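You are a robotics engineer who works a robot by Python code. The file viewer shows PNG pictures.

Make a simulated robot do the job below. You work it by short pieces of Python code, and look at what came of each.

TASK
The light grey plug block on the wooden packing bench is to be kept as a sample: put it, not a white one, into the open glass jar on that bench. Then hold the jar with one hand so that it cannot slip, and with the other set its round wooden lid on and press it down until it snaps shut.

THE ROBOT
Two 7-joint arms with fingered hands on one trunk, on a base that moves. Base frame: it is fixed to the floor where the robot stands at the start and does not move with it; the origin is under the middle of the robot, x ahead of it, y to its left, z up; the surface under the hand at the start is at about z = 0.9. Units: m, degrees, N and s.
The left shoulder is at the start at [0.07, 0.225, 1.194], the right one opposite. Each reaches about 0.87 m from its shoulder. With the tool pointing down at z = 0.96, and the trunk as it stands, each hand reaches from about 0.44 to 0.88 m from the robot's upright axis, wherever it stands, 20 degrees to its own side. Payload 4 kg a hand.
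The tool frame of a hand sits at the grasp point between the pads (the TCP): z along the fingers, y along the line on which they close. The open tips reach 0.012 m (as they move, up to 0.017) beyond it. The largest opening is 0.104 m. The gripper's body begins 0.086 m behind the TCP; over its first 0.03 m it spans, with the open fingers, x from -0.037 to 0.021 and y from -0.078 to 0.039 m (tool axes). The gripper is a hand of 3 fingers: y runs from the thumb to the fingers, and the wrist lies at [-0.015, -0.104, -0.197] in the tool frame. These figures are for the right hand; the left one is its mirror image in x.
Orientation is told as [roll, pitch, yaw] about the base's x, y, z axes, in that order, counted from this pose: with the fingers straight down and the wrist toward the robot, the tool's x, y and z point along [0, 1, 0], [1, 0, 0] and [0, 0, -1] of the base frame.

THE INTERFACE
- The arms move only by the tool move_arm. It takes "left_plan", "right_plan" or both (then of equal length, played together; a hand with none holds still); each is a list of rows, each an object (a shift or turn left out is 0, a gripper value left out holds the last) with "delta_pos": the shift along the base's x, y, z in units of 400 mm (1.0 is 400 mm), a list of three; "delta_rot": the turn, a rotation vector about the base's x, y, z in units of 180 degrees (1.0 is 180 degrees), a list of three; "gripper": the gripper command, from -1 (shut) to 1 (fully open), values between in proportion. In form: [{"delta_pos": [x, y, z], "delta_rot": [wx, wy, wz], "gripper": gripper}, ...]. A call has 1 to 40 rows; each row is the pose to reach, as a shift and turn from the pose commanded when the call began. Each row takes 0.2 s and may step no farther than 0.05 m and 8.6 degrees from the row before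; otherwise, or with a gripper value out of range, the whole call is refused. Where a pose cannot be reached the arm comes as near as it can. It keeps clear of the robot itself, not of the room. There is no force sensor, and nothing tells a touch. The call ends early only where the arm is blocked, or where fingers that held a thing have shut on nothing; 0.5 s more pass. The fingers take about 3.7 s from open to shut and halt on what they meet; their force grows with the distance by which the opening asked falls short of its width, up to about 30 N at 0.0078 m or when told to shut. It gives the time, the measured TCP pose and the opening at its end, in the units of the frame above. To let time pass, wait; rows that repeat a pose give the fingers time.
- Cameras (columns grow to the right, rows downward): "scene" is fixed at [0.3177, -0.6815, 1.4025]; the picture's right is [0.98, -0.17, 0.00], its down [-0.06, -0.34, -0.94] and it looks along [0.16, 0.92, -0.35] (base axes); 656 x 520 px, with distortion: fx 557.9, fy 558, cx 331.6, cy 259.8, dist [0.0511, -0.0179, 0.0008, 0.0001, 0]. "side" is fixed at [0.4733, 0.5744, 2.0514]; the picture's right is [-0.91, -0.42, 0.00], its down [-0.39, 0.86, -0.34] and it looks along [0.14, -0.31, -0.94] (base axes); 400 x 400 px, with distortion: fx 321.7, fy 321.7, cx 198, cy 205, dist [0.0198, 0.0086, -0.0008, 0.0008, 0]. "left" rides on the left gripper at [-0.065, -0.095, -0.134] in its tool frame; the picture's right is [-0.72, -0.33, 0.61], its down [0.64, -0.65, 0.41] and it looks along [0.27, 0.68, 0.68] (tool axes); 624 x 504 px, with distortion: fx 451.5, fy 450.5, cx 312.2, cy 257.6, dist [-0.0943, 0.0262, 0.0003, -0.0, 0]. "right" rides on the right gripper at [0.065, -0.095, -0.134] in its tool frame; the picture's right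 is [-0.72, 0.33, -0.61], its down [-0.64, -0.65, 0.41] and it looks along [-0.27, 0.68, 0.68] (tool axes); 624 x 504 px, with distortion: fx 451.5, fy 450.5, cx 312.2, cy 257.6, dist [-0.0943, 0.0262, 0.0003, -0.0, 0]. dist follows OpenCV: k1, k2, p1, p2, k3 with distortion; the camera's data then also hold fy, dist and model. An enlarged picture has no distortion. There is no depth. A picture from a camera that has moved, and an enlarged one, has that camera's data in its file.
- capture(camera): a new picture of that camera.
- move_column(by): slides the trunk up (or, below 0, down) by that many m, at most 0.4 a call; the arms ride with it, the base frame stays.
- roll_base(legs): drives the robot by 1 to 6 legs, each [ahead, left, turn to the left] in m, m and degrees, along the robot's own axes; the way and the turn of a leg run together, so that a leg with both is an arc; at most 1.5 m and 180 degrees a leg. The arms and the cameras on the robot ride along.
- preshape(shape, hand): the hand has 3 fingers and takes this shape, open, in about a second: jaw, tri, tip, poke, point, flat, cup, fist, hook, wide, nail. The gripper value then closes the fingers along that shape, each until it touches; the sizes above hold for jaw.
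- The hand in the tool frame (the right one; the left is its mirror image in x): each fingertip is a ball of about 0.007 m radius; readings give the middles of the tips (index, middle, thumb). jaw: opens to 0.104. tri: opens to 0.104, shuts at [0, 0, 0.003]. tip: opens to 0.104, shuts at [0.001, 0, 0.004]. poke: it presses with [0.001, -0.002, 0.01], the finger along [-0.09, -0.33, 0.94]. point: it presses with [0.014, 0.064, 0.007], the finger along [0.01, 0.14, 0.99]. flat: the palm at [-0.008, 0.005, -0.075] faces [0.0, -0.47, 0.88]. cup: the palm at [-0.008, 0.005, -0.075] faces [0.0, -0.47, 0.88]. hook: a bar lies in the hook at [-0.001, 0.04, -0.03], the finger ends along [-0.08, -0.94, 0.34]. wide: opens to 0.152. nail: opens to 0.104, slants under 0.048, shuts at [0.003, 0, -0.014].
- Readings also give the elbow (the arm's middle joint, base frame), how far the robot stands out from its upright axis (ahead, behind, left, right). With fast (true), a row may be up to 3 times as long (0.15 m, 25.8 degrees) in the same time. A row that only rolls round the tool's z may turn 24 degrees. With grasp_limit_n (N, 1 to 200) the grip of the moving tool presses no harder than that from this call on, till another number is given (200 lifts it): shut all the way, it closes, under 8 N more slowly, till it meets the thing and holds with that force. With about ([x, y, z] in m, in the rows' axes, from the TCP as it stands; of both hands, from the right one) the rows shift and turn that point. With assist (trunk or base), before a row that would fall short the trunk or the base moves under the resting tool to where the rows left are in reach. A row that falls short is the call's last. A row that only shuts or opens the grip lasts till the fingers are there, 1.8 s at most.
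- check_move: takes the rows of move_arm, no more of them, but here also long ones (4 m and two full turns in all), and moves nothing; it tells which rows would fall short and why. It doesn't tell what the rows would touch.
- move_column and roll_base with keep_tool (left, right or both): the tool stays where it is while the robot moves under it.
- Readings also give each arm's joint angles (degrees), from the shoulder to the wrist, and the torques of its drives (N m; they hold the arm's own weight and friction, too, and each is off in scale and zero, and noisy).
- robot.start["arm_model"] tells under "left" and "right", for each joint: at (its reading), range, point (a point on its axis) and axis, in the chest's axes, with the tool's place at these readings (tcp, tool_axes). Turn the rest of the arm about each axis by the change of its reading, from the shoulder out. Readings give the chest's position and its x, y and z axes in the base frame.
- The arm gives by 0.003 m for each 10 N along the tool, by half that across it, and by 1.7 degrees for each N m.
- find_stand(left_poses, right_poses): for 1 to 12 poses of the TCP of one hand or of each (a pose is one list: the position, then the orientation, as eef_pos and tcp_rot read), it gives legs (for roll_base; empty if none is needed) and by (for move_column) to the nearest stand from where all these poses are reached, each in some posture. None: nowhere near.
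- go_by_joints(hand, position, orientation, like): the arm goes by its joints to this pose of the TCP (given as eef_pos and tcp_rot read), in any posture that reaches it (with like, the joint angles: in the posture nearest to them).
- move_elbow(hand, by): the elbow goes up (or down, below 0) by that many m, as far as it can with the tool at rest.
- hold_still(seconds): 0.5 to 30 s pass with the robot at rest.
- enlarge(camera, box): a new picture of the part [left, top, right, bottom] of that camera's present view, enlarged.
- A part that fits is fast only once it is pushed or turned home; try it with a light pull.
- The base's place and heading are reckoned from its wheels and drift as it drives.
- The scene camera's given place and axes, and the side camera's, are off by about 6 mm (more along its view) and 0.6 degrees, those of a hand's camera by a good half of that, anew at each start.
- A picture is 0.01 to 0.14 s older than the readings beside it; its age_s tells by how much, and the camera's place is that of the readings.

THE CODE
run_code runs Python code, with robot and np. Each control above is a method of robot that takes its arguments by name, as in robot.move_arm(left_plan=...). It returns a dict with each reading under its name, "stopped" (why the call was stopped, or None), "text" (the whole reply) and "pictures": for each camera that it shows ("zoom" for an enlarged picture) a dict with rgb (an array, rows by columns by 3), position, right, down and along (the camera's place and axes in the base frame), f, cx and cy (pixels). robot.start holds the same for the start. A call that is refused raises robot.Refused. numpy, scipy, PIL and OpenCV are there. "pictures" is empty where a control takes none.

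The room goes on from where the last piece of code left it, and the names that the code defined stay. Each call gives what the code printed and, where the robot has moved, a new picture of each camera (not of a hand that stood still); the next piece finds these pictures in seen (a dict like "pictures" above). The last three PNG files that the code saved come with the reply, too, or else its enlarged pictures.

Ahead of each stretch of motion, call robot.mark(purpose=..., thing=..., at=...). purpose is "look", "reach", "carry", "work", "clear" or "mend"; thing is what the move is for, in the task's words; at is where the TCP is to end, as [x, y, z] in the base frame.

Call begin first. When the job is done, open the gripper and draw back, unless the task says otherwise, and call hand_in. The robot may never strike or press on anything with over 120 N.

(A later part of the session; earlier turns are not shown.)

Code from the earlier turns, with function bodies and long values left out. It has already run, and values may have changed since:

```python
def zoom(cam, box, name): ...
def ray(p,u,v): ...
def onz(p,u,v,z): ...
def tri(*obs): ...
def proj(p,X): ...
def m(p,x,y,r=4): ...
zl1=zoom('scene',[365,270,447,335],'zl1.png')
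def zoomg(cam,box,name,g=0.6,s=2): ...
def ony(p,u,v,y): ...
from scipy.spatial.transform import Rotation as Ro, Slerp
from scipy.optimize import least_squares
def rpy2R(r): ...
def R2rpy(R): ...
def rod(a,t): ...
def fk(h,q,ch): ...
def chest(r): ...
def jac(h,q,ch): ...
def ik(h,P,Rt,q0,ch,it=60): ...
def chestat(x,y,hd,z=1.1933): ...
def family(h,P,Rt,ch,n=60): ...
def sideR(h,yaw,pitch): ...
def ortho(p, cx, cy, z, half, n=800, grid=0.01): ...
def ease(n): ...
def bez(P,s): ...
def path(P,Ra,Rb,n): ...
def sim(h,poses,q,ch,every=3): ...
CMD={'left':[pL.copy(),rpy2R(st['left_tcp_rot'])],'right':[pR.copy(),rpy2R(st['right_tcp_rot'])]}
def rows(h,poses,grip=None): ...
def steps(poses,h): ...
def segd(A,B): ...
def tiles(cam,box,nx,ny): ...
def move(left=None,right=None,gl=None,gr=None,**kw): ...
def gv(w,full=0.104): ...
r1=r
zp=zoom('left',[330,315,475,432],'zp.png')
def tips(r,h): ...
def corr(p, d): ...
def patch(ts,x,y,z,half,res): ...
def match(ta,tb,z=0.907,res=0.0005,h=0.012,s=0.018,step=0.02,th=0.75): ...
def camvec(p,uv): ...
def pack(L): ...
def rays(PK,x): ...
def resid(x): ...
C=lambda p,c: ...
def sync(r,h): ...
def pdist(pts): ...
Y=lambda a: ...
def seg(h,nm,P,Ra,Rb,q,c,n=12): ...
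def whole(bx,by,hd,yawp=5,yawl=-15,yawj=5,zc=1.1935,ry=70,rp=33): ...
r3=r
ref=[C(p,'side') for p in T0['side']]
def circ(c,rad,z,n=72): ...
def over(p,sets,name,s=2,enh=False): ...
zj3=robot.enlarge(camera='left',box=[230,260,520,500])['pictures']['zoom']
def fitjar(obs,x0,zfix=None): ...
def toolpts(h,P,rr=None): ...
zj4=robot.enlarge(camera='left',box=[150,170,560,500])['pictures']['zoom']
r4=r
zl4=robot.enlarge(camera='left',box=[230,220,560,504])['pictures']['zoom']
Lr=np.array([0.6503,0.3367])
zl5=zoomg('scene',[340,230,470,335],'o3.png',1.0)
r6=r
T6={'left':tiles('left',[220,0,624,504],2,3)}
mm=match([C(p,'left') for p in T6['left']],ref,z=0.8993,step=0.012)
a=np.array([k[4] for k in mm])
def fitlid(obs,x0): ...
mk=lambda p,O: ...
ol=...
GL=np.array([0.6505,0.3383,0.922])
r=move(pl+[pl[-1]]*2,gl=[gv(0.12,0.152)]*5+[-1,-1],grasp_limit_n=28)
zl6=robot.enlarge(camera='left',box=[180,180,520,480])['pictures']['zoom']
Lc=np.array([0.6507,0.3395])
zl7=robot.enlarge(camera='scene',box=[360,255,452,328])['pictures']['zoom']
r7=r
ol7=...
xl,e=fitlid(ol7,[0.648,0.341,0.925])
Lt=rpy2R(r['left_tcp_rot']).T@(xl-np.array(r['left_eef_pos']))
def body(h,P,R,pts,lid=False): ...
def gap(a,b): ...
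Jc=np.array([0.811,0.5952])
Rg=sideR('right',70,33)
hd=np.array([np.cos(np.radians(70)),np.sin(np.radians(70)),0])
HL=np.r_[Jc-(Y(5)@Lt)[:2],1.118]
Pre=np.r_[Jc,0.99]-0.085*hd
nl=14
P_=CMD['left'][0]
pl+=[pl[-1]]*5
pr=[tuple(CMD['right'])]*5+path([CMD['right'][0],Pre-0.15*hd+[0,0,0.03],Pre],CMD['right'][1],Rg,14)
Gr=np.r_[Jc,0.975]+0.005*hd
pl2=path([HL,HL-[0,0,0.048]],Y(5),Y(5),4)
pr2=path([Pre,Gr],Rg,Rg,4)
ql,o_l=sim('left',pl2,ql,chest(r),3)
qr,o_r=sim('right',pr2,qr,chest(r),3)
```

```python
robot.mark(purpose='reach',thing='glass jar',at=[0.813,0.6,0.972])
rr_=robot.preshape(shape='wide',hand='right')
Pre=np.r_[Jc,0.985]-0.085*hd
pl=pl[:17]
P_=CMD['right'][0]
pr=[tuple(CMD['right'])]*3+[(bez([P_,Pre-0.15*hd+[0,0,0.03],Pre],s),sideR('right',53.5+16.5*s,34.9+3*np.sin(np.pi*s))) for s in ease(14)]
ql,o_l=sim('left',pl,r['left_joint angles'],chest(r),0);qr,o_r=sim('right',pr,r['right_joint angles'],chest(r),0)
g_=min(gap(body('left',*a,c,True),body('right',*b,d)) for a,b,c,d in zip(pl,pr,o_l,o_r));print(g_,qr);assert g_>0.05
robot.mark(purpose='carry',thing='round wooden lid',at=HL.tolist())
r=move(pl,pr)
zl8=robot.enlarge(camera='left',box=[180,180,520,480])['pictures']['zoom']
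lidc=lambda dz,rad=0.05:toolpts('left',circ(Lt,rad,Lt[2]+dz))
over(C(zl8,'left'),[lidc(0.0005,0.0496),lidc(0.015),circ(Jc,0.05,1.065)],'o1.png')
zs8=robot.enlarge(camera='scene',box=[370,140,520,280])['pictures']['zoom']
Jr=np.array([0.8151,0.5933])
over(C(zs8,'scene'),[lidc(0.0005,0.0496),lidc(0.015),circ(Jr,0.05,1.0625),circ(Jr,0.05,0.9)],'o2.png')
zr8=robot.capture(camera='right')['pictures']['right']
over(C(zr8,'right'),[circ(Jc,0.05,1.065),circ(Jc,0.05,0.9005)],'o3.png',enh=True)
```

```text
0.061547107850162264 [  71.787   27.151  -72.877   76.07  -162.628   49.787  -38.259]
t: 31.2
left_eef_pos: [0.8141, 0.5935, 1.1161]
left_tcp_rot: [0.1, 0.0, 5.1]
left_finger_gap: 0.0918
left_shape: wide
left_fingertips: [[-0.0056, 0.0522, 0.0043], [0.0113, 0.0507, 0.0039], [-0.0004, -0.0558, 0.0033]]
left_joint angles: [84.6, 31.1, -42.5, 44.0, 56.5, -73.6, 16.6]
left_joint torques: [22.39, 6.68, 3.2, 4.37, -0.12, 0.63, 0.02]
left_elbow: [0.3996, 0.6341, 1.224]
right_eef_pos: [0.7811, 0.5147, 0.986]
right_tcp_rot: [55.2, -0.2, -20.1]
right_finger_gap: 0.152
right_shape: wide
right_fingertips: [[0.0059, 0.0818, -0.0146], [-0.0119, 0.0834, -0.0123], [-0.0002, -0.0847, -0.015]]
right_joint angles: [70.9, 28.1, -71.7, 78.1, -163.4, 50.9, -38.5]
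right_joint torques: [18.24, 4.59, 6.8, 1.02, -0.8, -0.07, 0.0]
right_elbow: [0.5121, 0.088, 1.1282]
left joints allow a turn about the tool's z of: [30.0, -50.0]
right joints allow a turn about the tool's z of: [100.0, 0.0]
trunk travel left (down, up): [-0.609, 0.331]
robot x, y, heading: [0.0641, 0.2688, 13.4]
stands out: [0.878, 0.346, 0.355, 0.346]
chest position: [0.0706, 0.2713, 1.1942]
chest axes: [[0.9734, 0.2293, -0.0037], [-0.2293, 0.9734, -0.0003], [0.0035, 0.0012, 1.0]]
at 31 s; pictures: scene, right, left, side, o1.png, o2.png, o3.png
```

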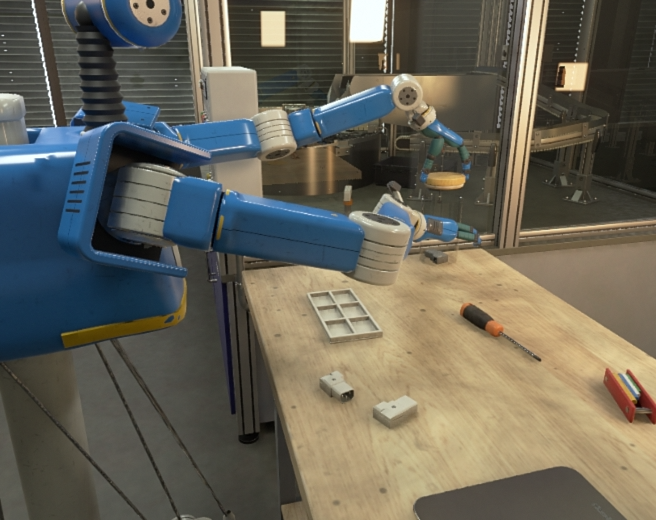

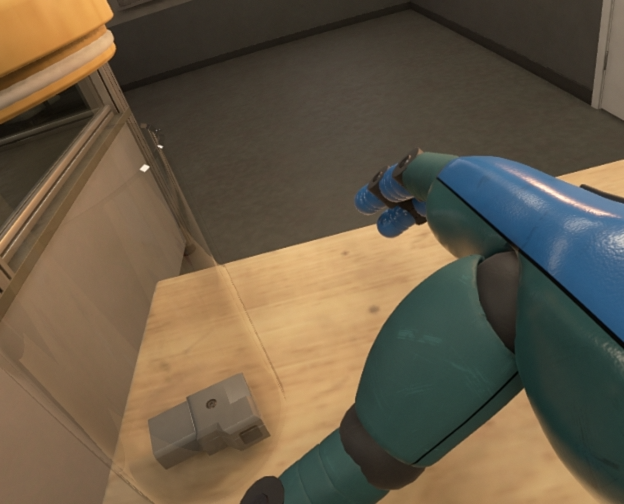

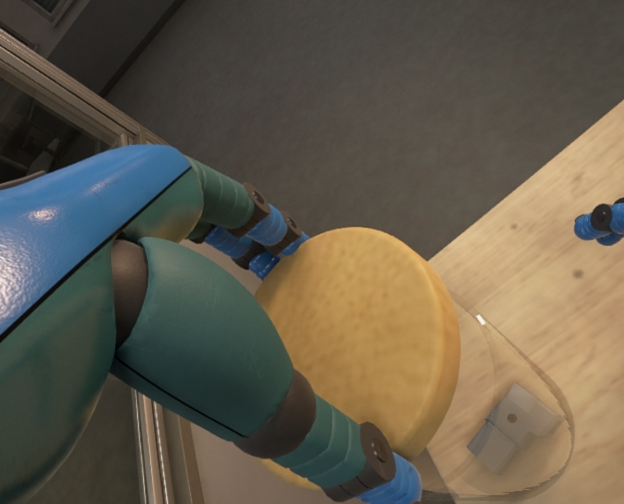

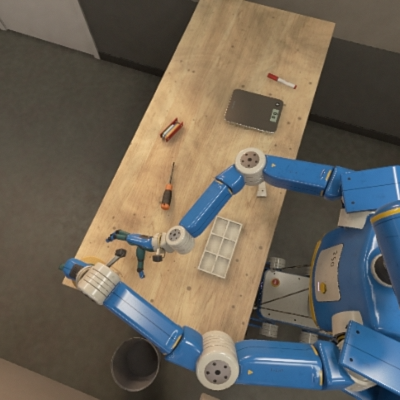

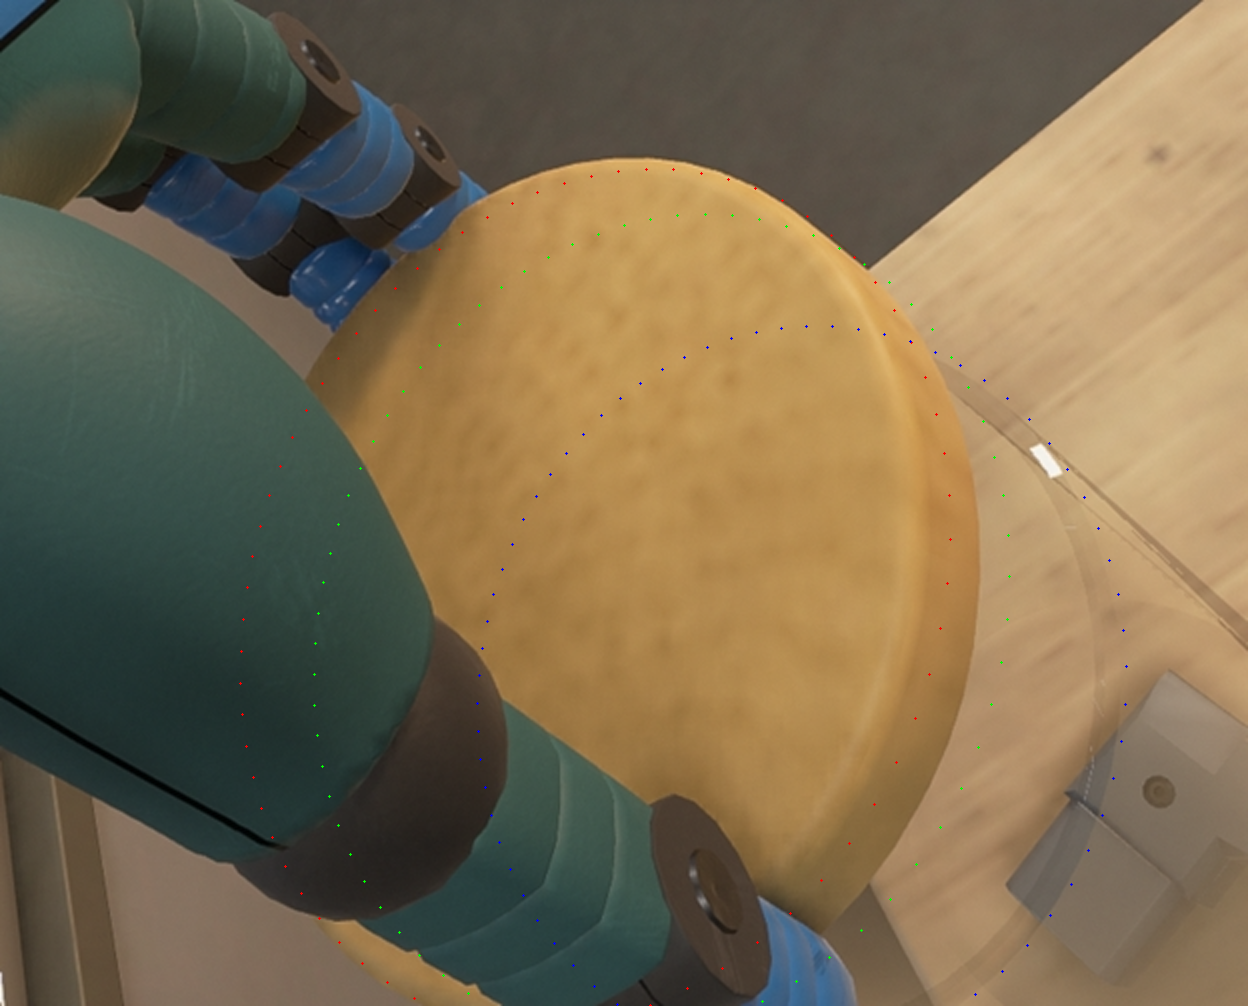

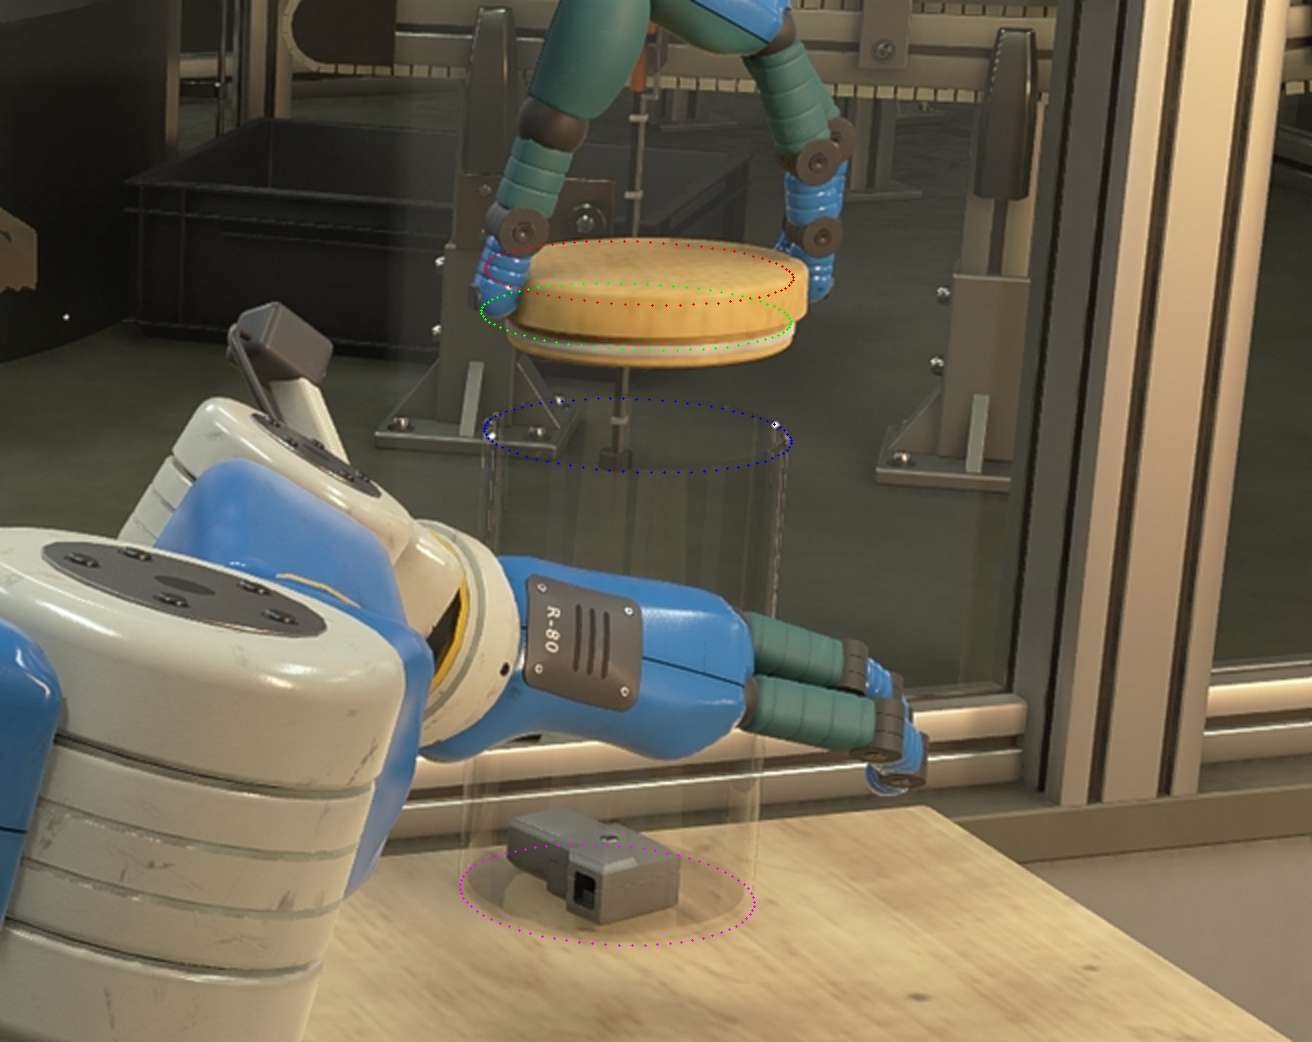

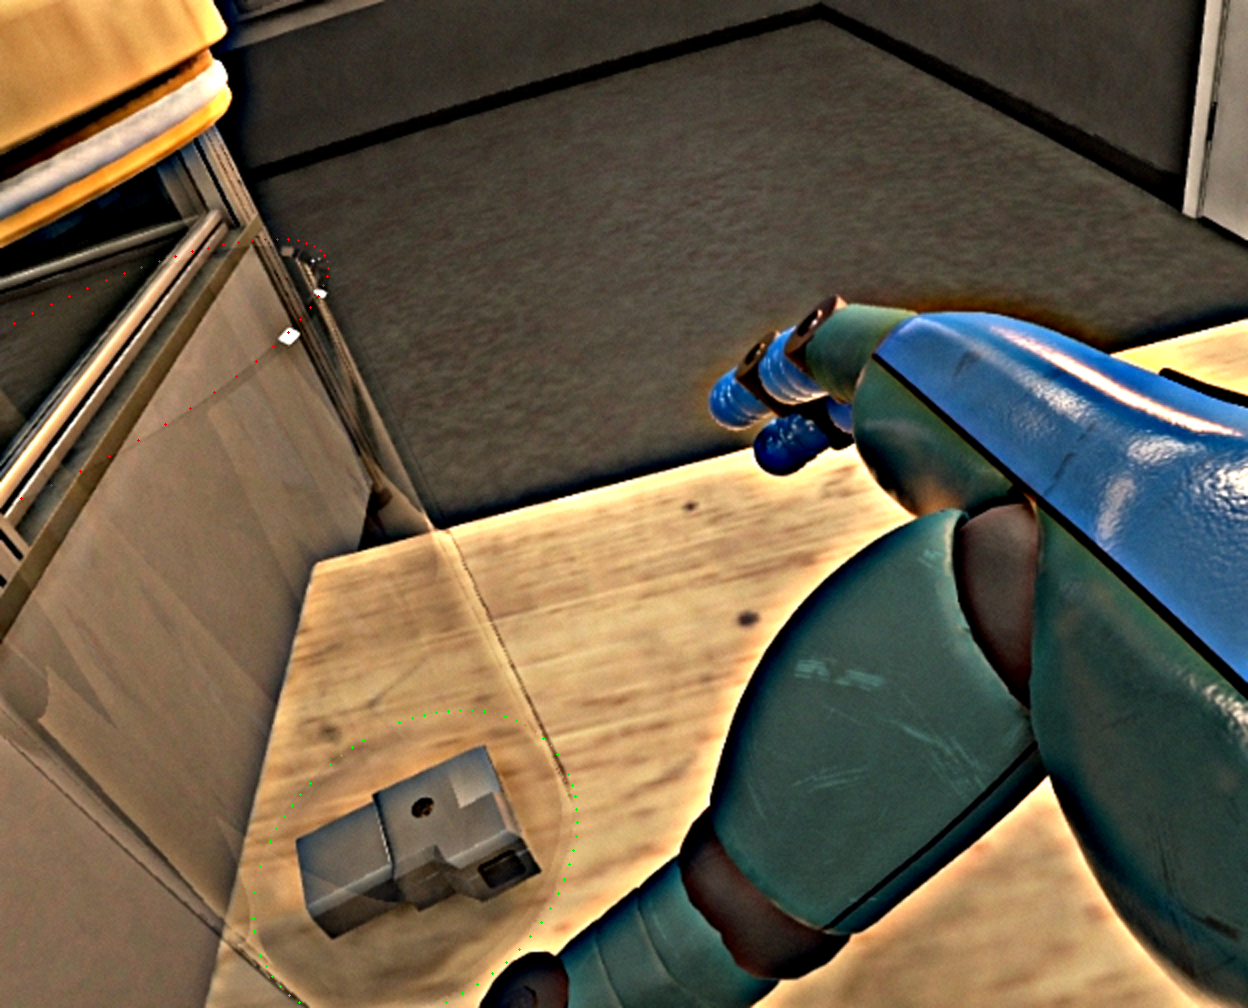

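```python
np.set_printoptions(precision=4)
r8=r
for p,rr_ in[(zl6,r7),(zl8,r8),(zj4,r4),(zj3,r3),(zl4,r6),(zp,r1)]:
    Rt=rpy2R(rr_['left_tcp_rot']);print(Rt.T@(p['position']-np.array(rr_['left_eef_pos'])),Rt.T@p['along'])
cap=robot.capture(camera='right');print(cap['text'])
Jq=np.array([0.8105,0.5962])
Gr=np.r_[Jq,0.973]+0.004*hd
pr=path([CMD['right'][0],Gr],CMD['right'][1],sideR('right',70,32),6)
qr,o_r=sim('right',pr,r['right_joint angles'],chest(r),1)
```

```text
[-0.0664 -0.0966 -0.1324] [0.2685 0.6855 0.6767]
[-0.0649 -0.095  -0.1342] [0.2696 0.6826 0.6792]
[-0.0648 -0.0954 -0.1336] [0.2691 0.6837 0.6784]
[-0.0672 -0.0948 -0.1345] [0.2693 0.6833 0.6785]
[-0.0658 -0.096  -0.1345] [0.2681 0.6863 0.6761]
[-0.0663 -0.0956 -0.1335] [0.2695 0.6846 0.6773]
taken
0 [0.7855 0.5255 0.9836] [  72.   25.  -73.   74. -163.   49.  -38.] e0.0001 elb [0.5163 0.1025 1.1263] wr [0.6289 0.4004 1.083 ]
1 [0.7908 0.5404 0.9814] [  73.   22.  -74.   69. -163.   47.  -37.] e0.0001 elb [0.5147 0.12   1.1281] wr [0.6339 0.4144 1.0793]
2 [0.7969 0.5576 0.979 ] [  75.   19.  -74.   63. -163.   45.  -37.] e0.0001 elb [0.5109 0.1412 1.1287] wr [0.6396 0.4307 1.0751]
3 [0.803  0.5749 0.9766] [  76.   15.  -75.   57. -163.   42.  -37.] e0.0001 elb [0.5049 0.1638 1.1282] wr [0.6454 0.4471 1.0709]
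4 [0.8083 0.5898 0.9744] [  77.   11.  -75.   50. -163.   39.  -37.] e0.0000 elb [0.4975 0.185  1.1277] wr [0.6503 0.4612 1.0672]
5 [0.8119 0.6    0.973 ] [  77.    8.  -74.   45. -163.   37.  -37.] e0.0000 elb [0.4909 0.2011 1.1278] wr [0.6538 0.4708 1.0647]
at 31 s; pictures: none, as the robot has not moved
```

```python
robot.mark(purpose='reach',thing='glass jar',at=Gr.tolist())
r=move(right=pr+[pr[-1]]*2,gr=[1]*6+[-1,-1],grasp_limit_n=12)
zs9=robot.enlarge(camera='scene',box=[385,160,500,275])['pictures']['zoom']
over(C(zs9,'scene'),[circ(Jr,0.05,1.0625,36),circ(Jr,0.05,0.9,36)],'o1.png',enh=True)
zr9=robot.capture(camera='right')['pictures']['right']
over(C(zr9,'right'),[circ(Jq,0.05,1.065),circ(Jq,0.05,0.9005)],'o2.png',enh=True)
zl9=robot.enlarge(camera='left',box=[200,170,624,504])['pictures']['zoom']
over(C(zl9,'left'),[circ(Jq,0.05,1.065),circ(Jq,0.05,0.9005)],'o3.png',enh=True)
```

```text
t: 35.8
left_eef_pos: [0.8142, 0.5933, 1.1161]
left_tcp_rot: [0.1, 0.0, 5.1]
left_finger_gap: 0.0918
left_shape: wide
left_fingertips: [[-0.0056, 0.0522, 0.0043], [0.0112, 0.0524, 0.0042], [0.0, -0.0558, 0.0027]]
left_joint angles: [84.7, 31.1, -42.5, 44.0, 56.6, -73.7, 16.5]
left_joint torques: [21.48, 7.52, 3.11, 4.72, -0.19, 0.56, 0.0]
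left_elbow: [0.4006, 0.6337, 1.2213]
right_eef_pos: [0.8122, 0.5992, 0.973]
right_tcp_rot: [58.0, -0.1, -19.9]
right_finger_gap: 0.1002
right_shape: wide
right_fingertips: [[0.0063, 0.0534, 0.0037], [-0.0105, 0.0489, 0.0037], [0.0003, -0.0601, 0.0001]]
right_joint angles: [78.1, 9.7, -76.8, 47.4, -162.0, 37.8, -35.0]
right_joint torques: [19.41, 3.02, 5.11, 1.16, -0.69, -0.17, 0.13]
right_elbow: [0.4932, 0.1976, 1.133]
right joints allow a turn about the tool's z of: [40.0, 0.0]
trunk travel left (down, up): [-0.609, 0.331]
robot x, y, heading: [0.0641, 0.2687, 13.4]
stands out: [0.878, 0.346, 0.355, 0.308]
chest position: [0.0703, 0.2719, 1.1919]
chest axes: [[0.9734, 0.2292, -0.0039], [-0.2292, 0.9734, -0.0005], [0.0036, 0.0013, 1.0]]
at 36 s; pictures: scene, right, side, o1.png, o2.png, o3.png
```

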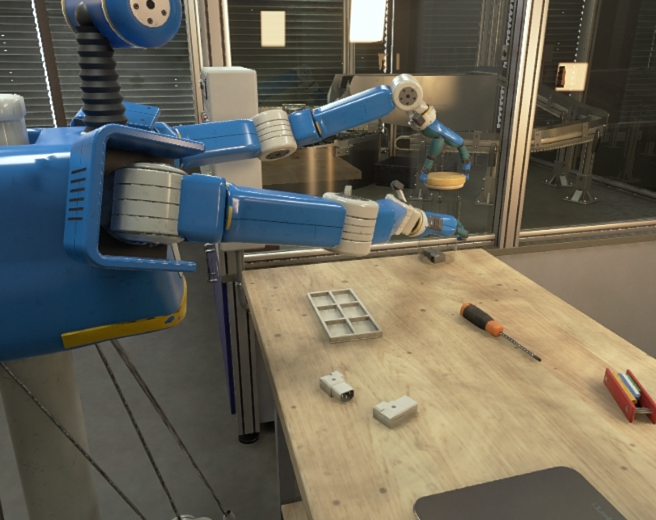

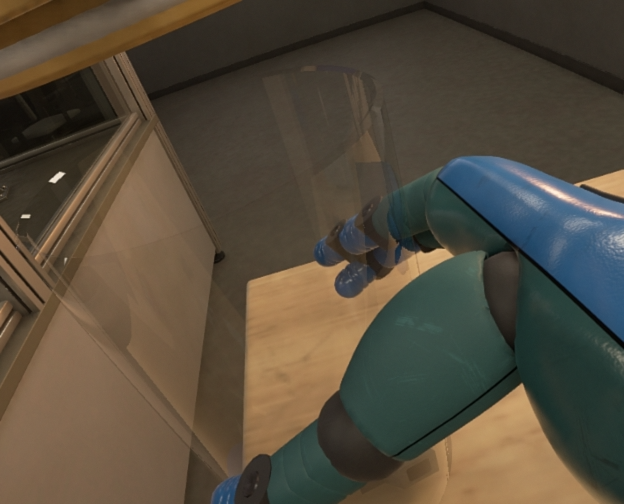

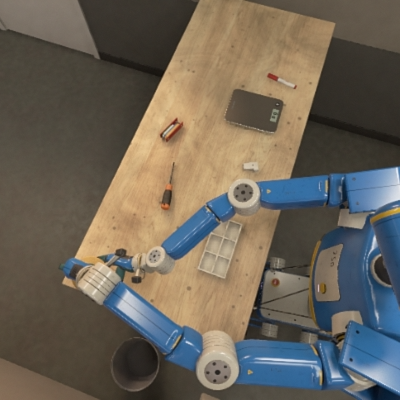

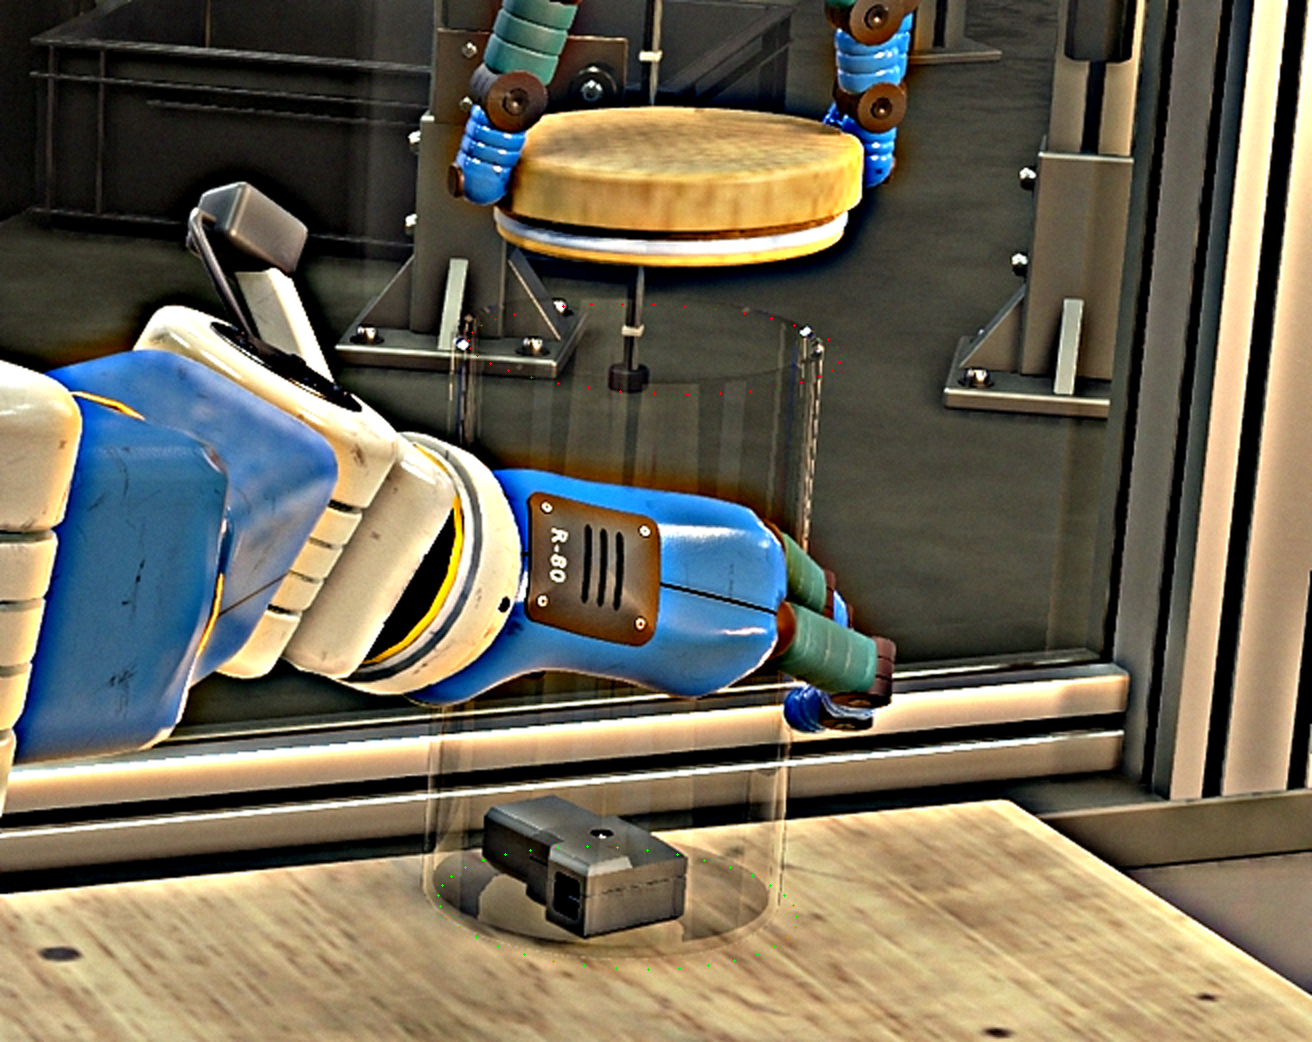

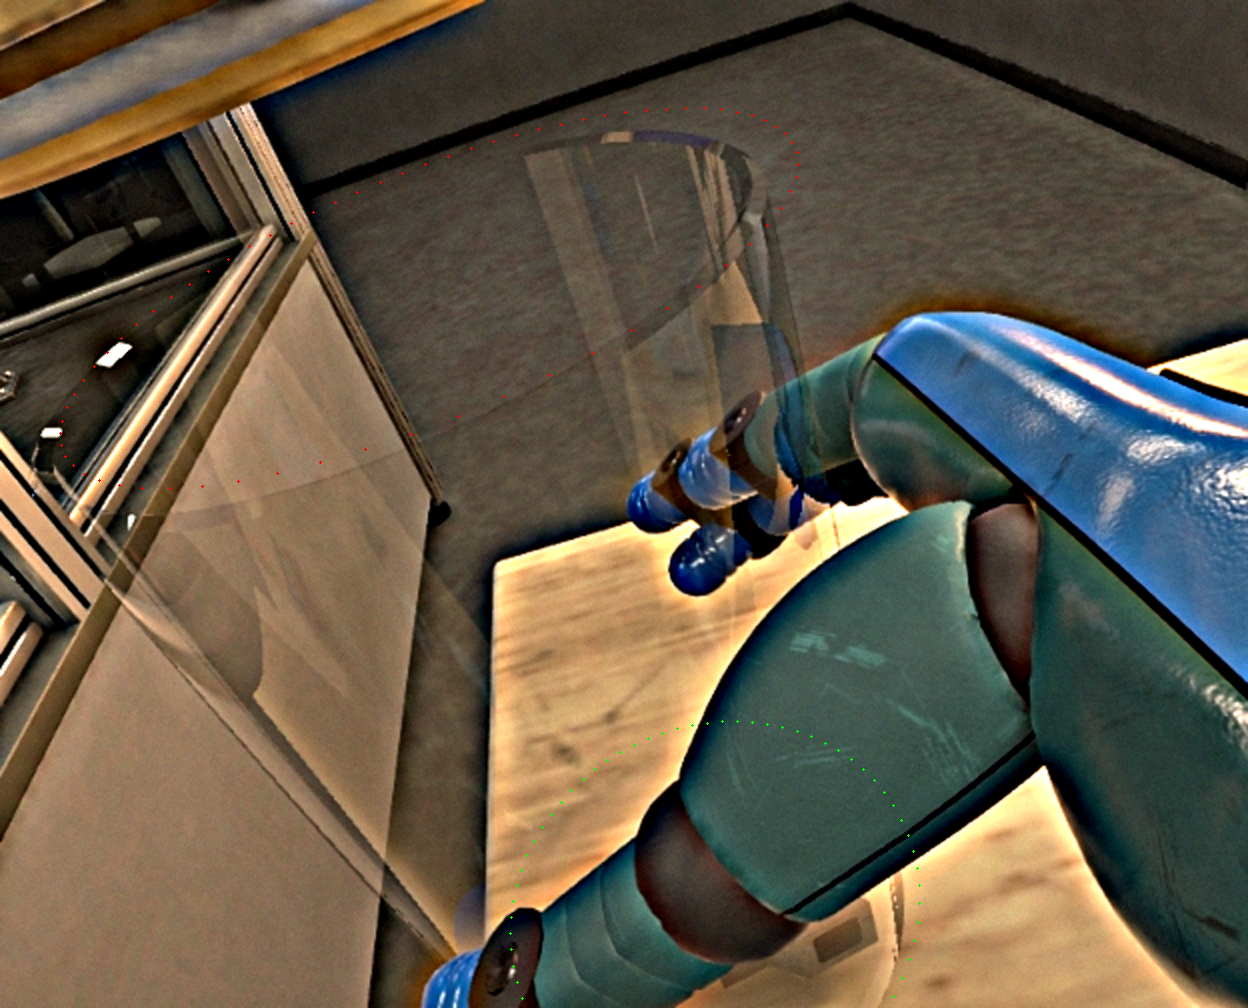

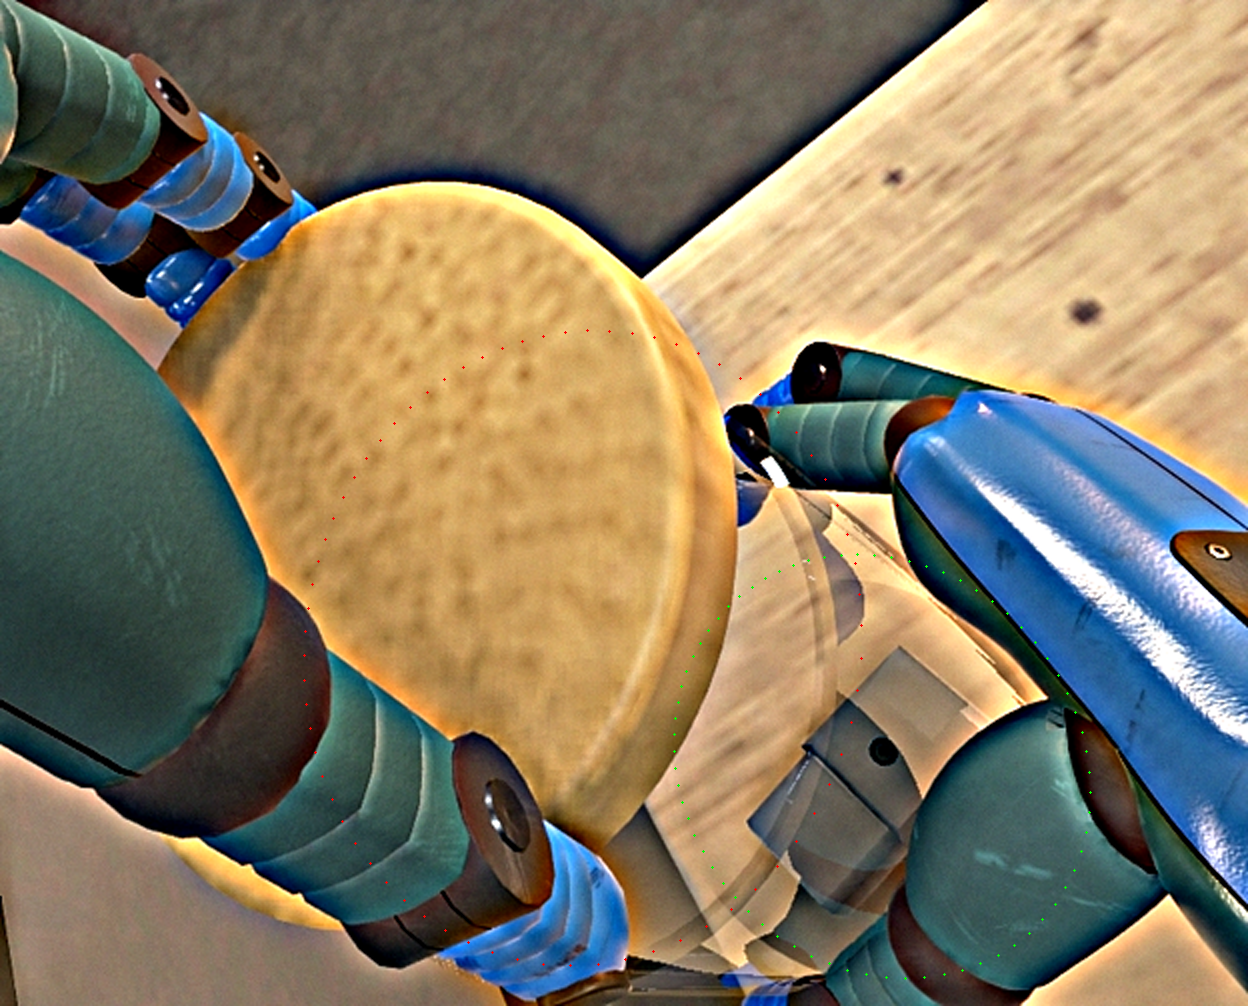

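```python
r9=r
zsA=robot.enlarge(camera='scene',box=[401,152,487,220])['pictures']['zoom'];over(zsA,[],'o1.png',enh=True)
zrA=robot.enlarge(camera='right',box=[0,0,420,340])['pictures']['zoom'];over(zrA,[],'o2.png',enh=True)
zlA=robot.enlarge(camera='left',box=[230,215,560,504])['pictures']['zoom'];over(zlA,[],'o3.png',enh=True)
```

```text
at 36 s; pictures: o1.png, o2.png, o3.png
```

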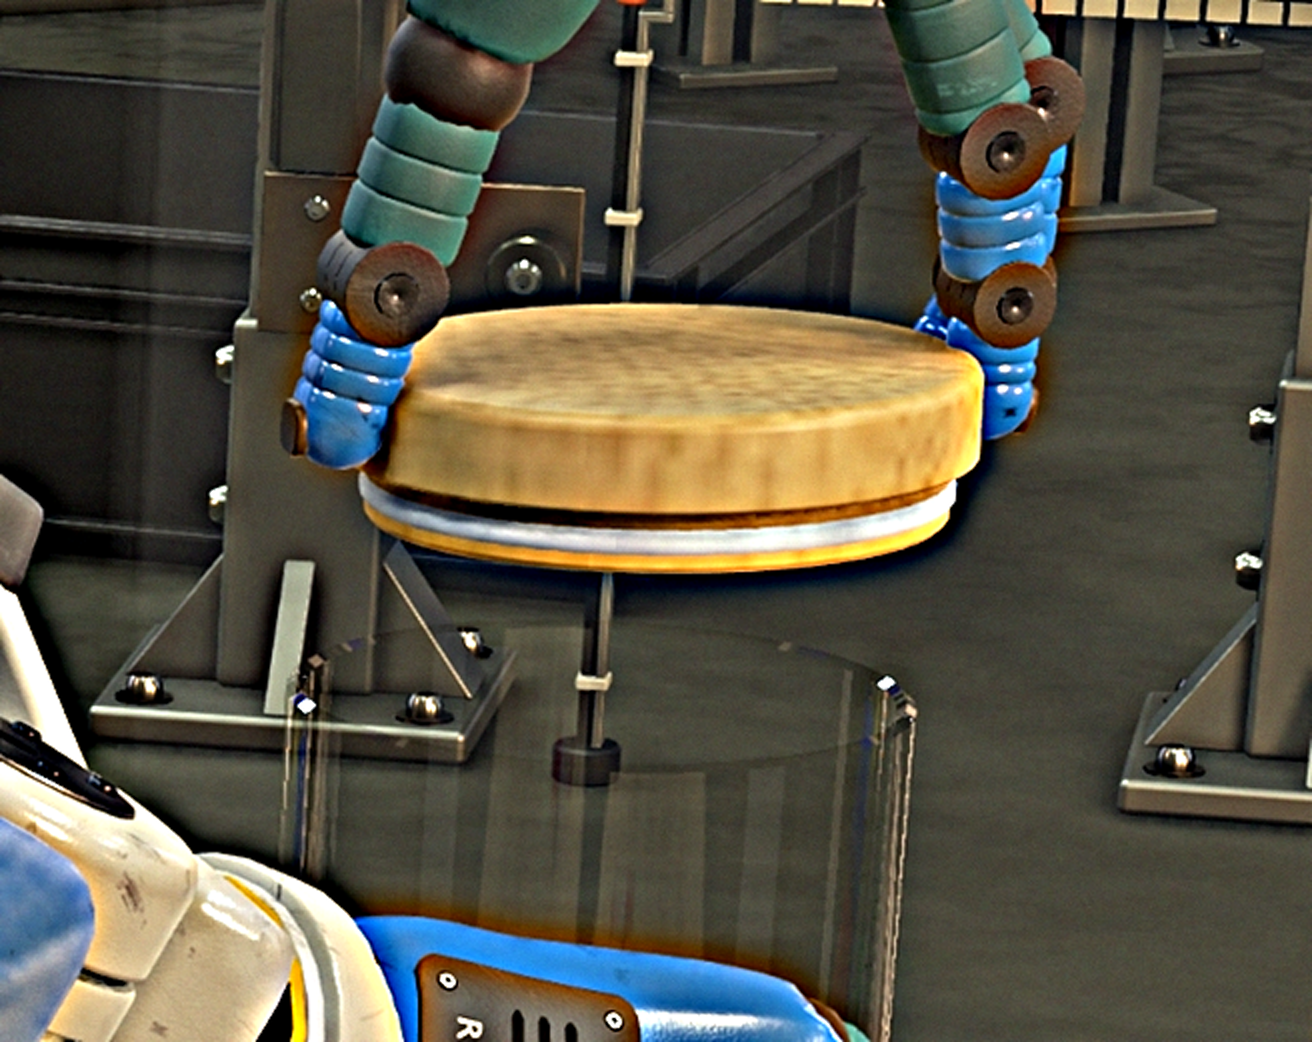

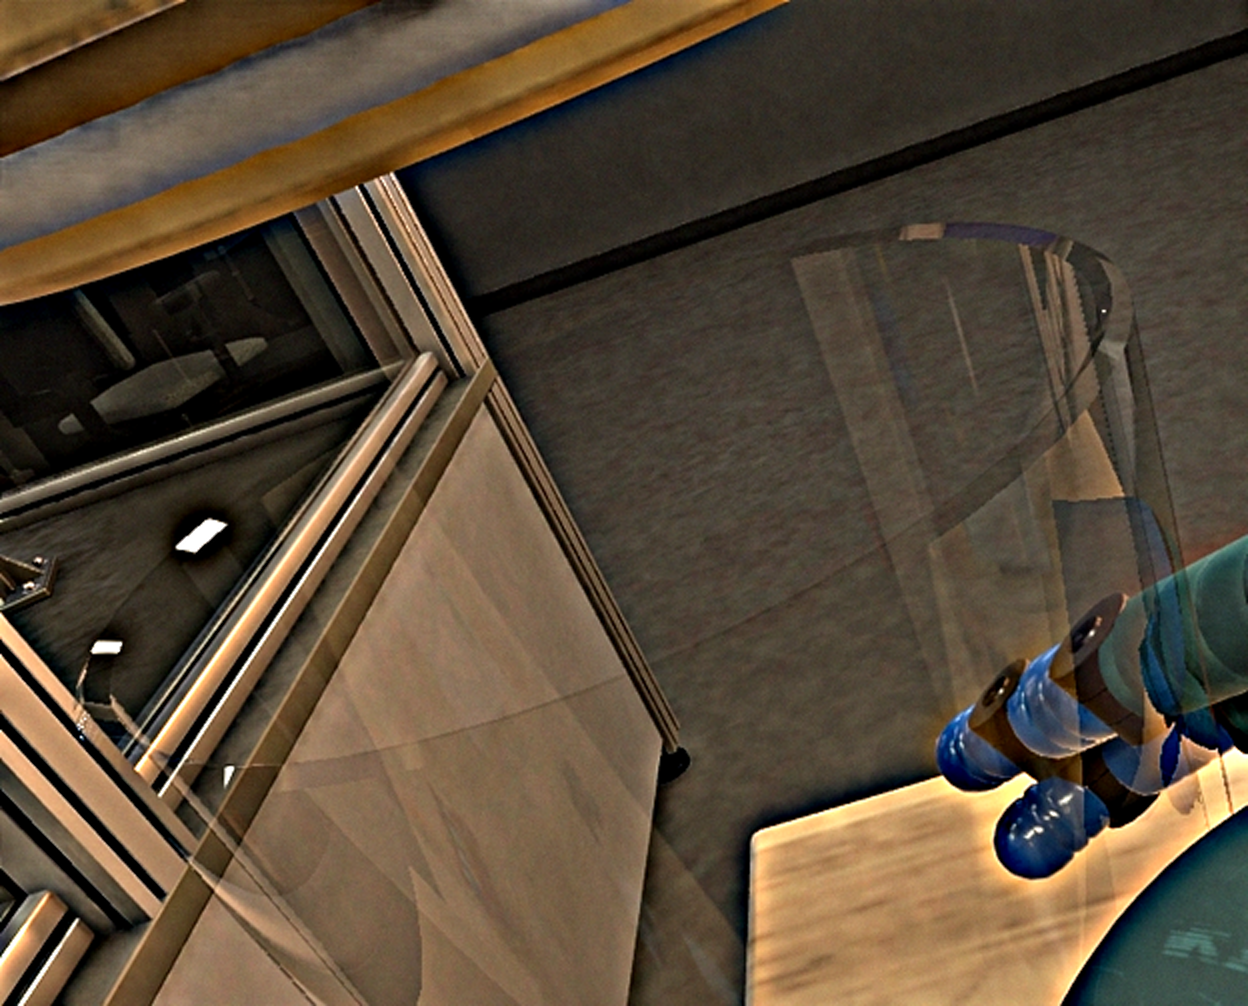

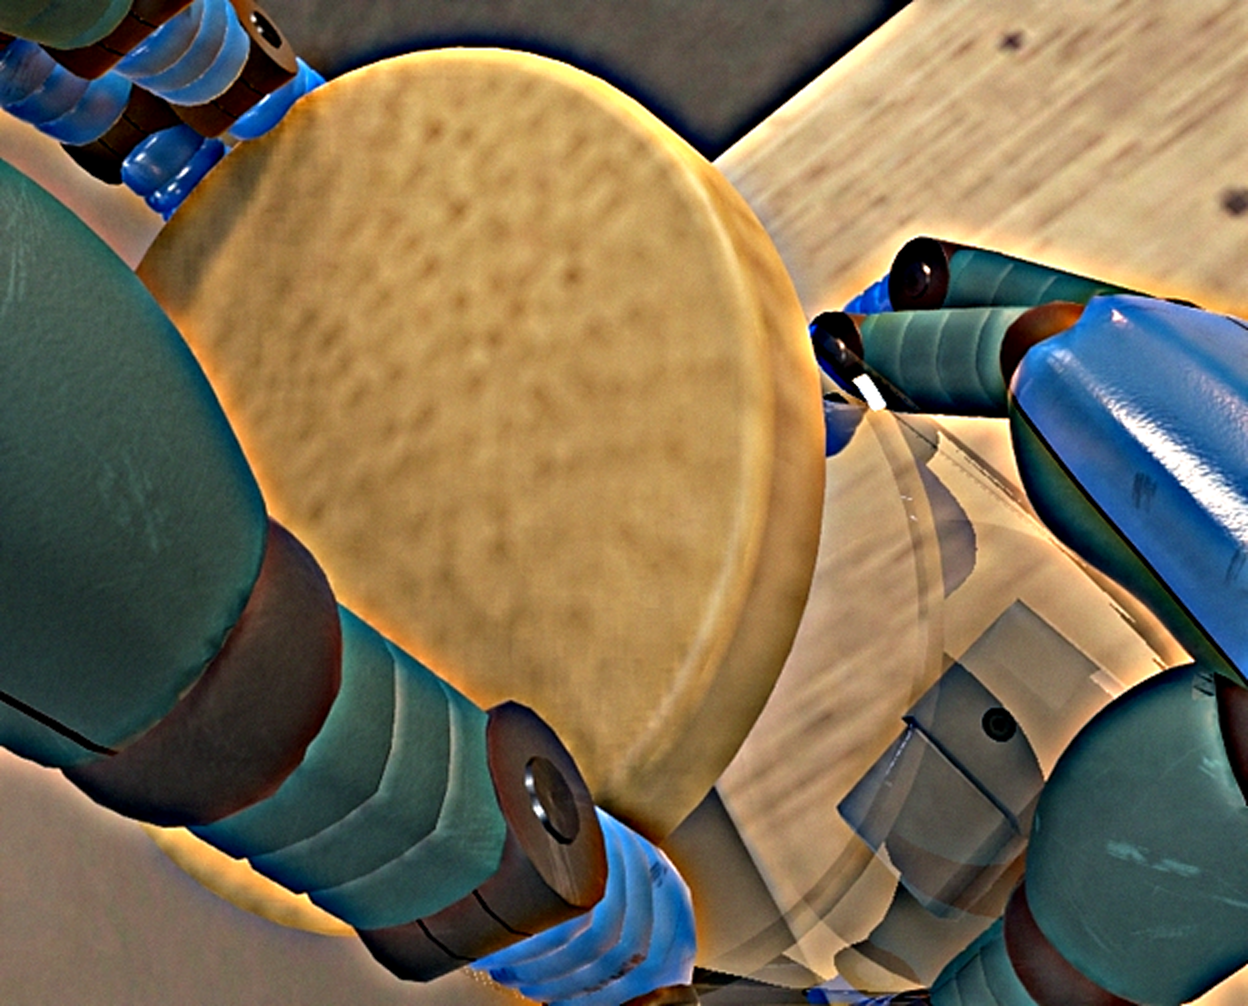

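```python
# circles: (radius, height, tube radius); lid frame has its origin at the stopper's bottom
LM={'t':(0.048,0.0228,0.002),'b':(0.0495,0.0102,0.0005),'s':(0.0448,0.001,0.001),'seal':(0.0452,0.005,0.002)}
JM={'ro':(0.0492,-0.0008,0.0008),'ri':(0.0478,-0.0008,-0.0008),'rt':(0.0485,0,0)}
tt=np.linspace(0,2*np.pi,1441)[:-1];UC=np.stack([np.cos(tt),np.sin(tt),0*tt],1)
def cres(o,d,c,R,rad,h,tube):
    n_=R[:,2];cc=c+h*n_;P=cc+rad*UC@R.T;v=P-o;w=v-np.outer(v@d,d);i=np.argmin((w*w).sum(1))
    t=P[(i+1)%len(P)]-P[i-1];nn=np.cross(d,t);nn/=np.linalg.norm(nn);dist=abs(w[i]@nn)
    Q=o+d*((cc-o)@n_)/(d@n_);return (dist if np.linalg.norm(Q-cc)>rad else -dist)-tube
def relfit(OB,x0,jar=True):
    pre=[]
    for ci,(p,O) in enumerate(OB):
        for k,l in O.items():
            for u,v in l: pre.append((ci,k)+ray(p,u/2-.25,v/2-.25))
    def f(x):
        out=[];Rl=Ro.from_rotvec([x[3],x[4],0]).as_matrix();Rj=Ro.from_rotvec([x[8],x[9],0]).as_matrix();D=x[10:].reshape(-1,6)
        for ci,k,o,d in pre:
            Rc=Ro.from_rotvec(D[ci,3:]).as_matrix();o=Rc@(o-x0[:3])+x0[:3]+D[ci,:3];d=Rc@d
            if k in LM: out.append(cres(o,d,x[:3],Rl,*LM[k]))
            elif k in JM: out.append(cres(o,d,x[5:8],Rj,*JM[k]))
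            else:
                c,R=(x[5:8],Rj) if k=='sil' else (x[:3],Rl);nn=np.cross(d,R[:,2]);out.append(abs((c-o)@nn)/np.linalg.norm(nn)-0.05)
        sg=np.tile([.004]*3+[.003]*3,(len(D),1));sg[0,:3]=1e-4
        return np.r_[np.array(out)/0.0003,(D/sg).ravel(),x[8:10]/0.005,(x[5:8]-x0[5:8])/0.05]
    s=least_squares(f,np.r_[x0,np.zeros(6*len(OB))],x_scale=0.003,loss='soft_l1',diff_step=None)
    x=s.x;cov=np.linalg.inv(s.jac.T@s.jac);Dm=np.zeros((3,len(x)));Dm[:,:3]=np.eye(3);Dm[:,5:8]=-np.eye(3)
    print('lid bottom',x[:3],'tilt',np.degrees(x[3:5]),'rim',x[5:8],'tilt',np.degrees(x[8:10]),'lid-rim',x[:3]-x[5:8],'+-',np.sqrt(np.diag(Dm@cov@Dm.T)))
    print(x[10:].reshape(-1,6));print([(q[1],round(float(e*0.3),1)) for q,e in zip(pre,s.fun)]);return x
OL=dict(t=[(480,46),(400,55),(325,82),(230,150),(150,245),(560,62),(160,850),(250,910),(340,936)],b=[(826,450),(815,580),(775,700),(715,790),(800,300)],ri=[(903,500),(920,600),(910,700),(850,840),(780,920)],ro=[(925,490),(943,600),(875,850),(800,942)])
OS=dict(t=[(450,316),(540,305),(640,302),(740,306),(840,315),(920,333),(965,351)],b=[(400,486),(480,503),(560,512),(660,516),(760,513),(860,503),(930,488),(965,474)],s=[(385,533),(450,555),(550,569),(660,574),(780,569),(880,554),(935,535)],lsil=[(983,420)],seal=[(358,484),(957,490)],sil=[(289,700),(283,800),(915,730),(905,870)],rt=[(540,627),(660,771),(790,646)])
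OR=dict(ro=[(940,222),(1040,231),(1110,262),(1135,310)],ri=[(1100,275),(1112,305),(600,686),(400,747),(750,620),(860,560)],s=[(0,304),(200,243),(400,171),(600,86),(790,2)])
x0=np.array([0.813,0.594,1.093,0,0,0.807,0.601,1.065,0,0])
xa=relfit([(C(zlA,'left'),OL),(C(zsA,'scene'),OS),(C(zrA,'right'),OR)],x0)
xb=relfit([(C(zlA,'left'),OL),(C(zsA,'scene'),OS)],x0)
print('check of the model on the lid as it lay on the bench')
_=relfit([(C(zl1,'scene'),dict(t=[(340,320),(450,286),(610,271),(760,286),(900,327),(1000,388)],b=[(330,605),(450,660),(580,685),(720,688),(860,668),(970,626)],s=[(350,665),(480,720),(660,744),(820,727),(950,670)],lsil=[(259,470),(1032,490)]))],np.array([0.65,0.337,0.9,0,0,0.8,0.6,1,0,0]))
```

```text
lid bottom [0.8139 0.5959 1.0945] tilt [-1.3538 -1.0932] rim [0.809  0.6015 1.0635] tilt [-0.1808 -0.1039] lid-rim [ 0.0049 -0.0056  0.031 ] +- [0.0002 0.0003 0.0003]
[[ 0.     -0.     -0.     -0.0001 -0.0003 -0.    ]
 [-0.0039  0.0019  0.0002 -0.0004  0.0002  0.    ]
 [-0.0002  0.0013  0.0009  0.0016  0.0007 -0.    ]]
[('t', 0.1), ('t', 0.0), ('t', 0.1), ('t', -0.1), ('t', -0.0), ('t', -0.0), ('t', 0.0), ('t', -0.3), ('t', -0.0), ('b', -0.2), ('b', -0.0), ('b', 0.3), ('b', 0.1), ('b', -0.0), ('ri', 0.0), ('ri', 0.1), ('ri', 0.0), ('ri', -0.0), ('ri', 0.3), ('ro', -0.1), ('ro', -0.2), ('ro', -0.3), ('ro', 0.3), ('t', 0.2), ('t', 0.3), ('t', 0.2), ('t', -0.0), ('t', 0.0), ('t', -0.3), ('t', -0.2), ('b', -0.3), ('b', -0.2), ('b', -0.1), ('b', -0.1), ('b', -0.3), ('b', -0.3), ('b', -0.3), ('b', -0.1), ('s', 0.3), ('s', 0.4), ('s', 0.3), ('s', 0.2), ('s', 0.1), ('s', 0.1), ('s', 0.3), ('lsil', 0.4), ('seal', -0.2), ('seal', -0.3), ('sil', -0.2), ('sil', -0.0), ('sil', -0.1), ('sil', -0.0), ('rt', -0.4), ('rt', 0.2), ('rt', 0.2), ('ro', 0.3), ('ro', -0.2), ('ro',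 -0.3), ('ro', -0.2), ('ri', 1.0), ('ri', 0.9), ('ri', -0.0), ('ri', 0.2), ('ri', -0.2), ('ri', -0.2), ('s', 0.3), ('s', -0.0), ('s', 0.1), ('s', -0.0), ('s', 0.0)]
lid bottom [0.8138 0.5959 1.0945] tilt [-1.26   -0.9854] rim [0.809  0.6017 1.0633] tilt [-0.0864 -0.146 ] lid-rim [ 0.0049 -0.0058  0.0313] +- [0.0002 0.0003 0.0003]
[[ 0.     -0.     -0.      0.0003 -0.0002 -0.0001]
 [-0.0042  0.0012  0.0004  0.0002  0.001   0.0001]]
[('t', 0.1), ('t', 0.0), ('t', 0.1), ('t', -0.0), ('t', -0.0), ('t', -0.1), ('t', 0.0), ('t', -0.3), ('t', 0.0), ('b', -0.3), ('b', -0.0), ('b', 0.3), ('b', 0.1), ('b', -0.1), ('ri', 0.1), ('ri', 0.1), ('ri', 0.0), ('ri', -0.1), ('ri', 0.3), ('ro', -0.0), ('ro', -0.2), ('ro', -0.3), ('ro', 0.3), ('t', 0.1), ('t', 0.3), ('t', 0.2), ('t', -0.1), ('t', 0.0), ('t', -0.3), ('t', -0.2), ('b', -0.2), ('b', -0.1), ('b', -0.1), ('b', -0.1), ('b', -0.3), ('b', -0.3), ('b', -0.3), ('b', -0.1), ('s', 0.4), ('s', 0.5), ('s', 0.3), ('s', 0.3), ('s', 0.1), ('s', 0.1), ('s', 0.3), ('lsil', 0.4), ('seal', -0.1), ('seal', -0.2), ('sil', -0.2), ('sil', 0.0), ('sil', -0.1), ('sil', 0.0), ('rt', -0.3), ('rt', -0.0), ('rt', 0.3)]
check of the model on the lid as it lay on the bench
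lid bottom [0.6515 0.3409 0.8979] tilt [ 0.1149 -0.08  ] rim [0.8 0.6 1. ] tilt [ 0. -0.] lid-rim [-0.1485 -0.2591 -0.1021] +- [0.05   0.0502 0.05  ]
[[-0.  0. -0. -0. -0.  0.]]
[('t', 0.2), ('t', -0.0), ('t', 0.1), ('t', -0.1), ('t', -0.3), ('t', 0.0), ('b', -0.3), ('b', 0.2), ('b', 0.1), ('b', -0.1), ('b', -0.2), ('b', 0.1), ('s', 0.1), ('s', 0.2), ('s', 0.2), ('s', -0.2), ('s', -0.4), ('lsil', -0.2), ('lsil', 0.5)]
at 36 s; pictures: none, as the robot has not moved
```

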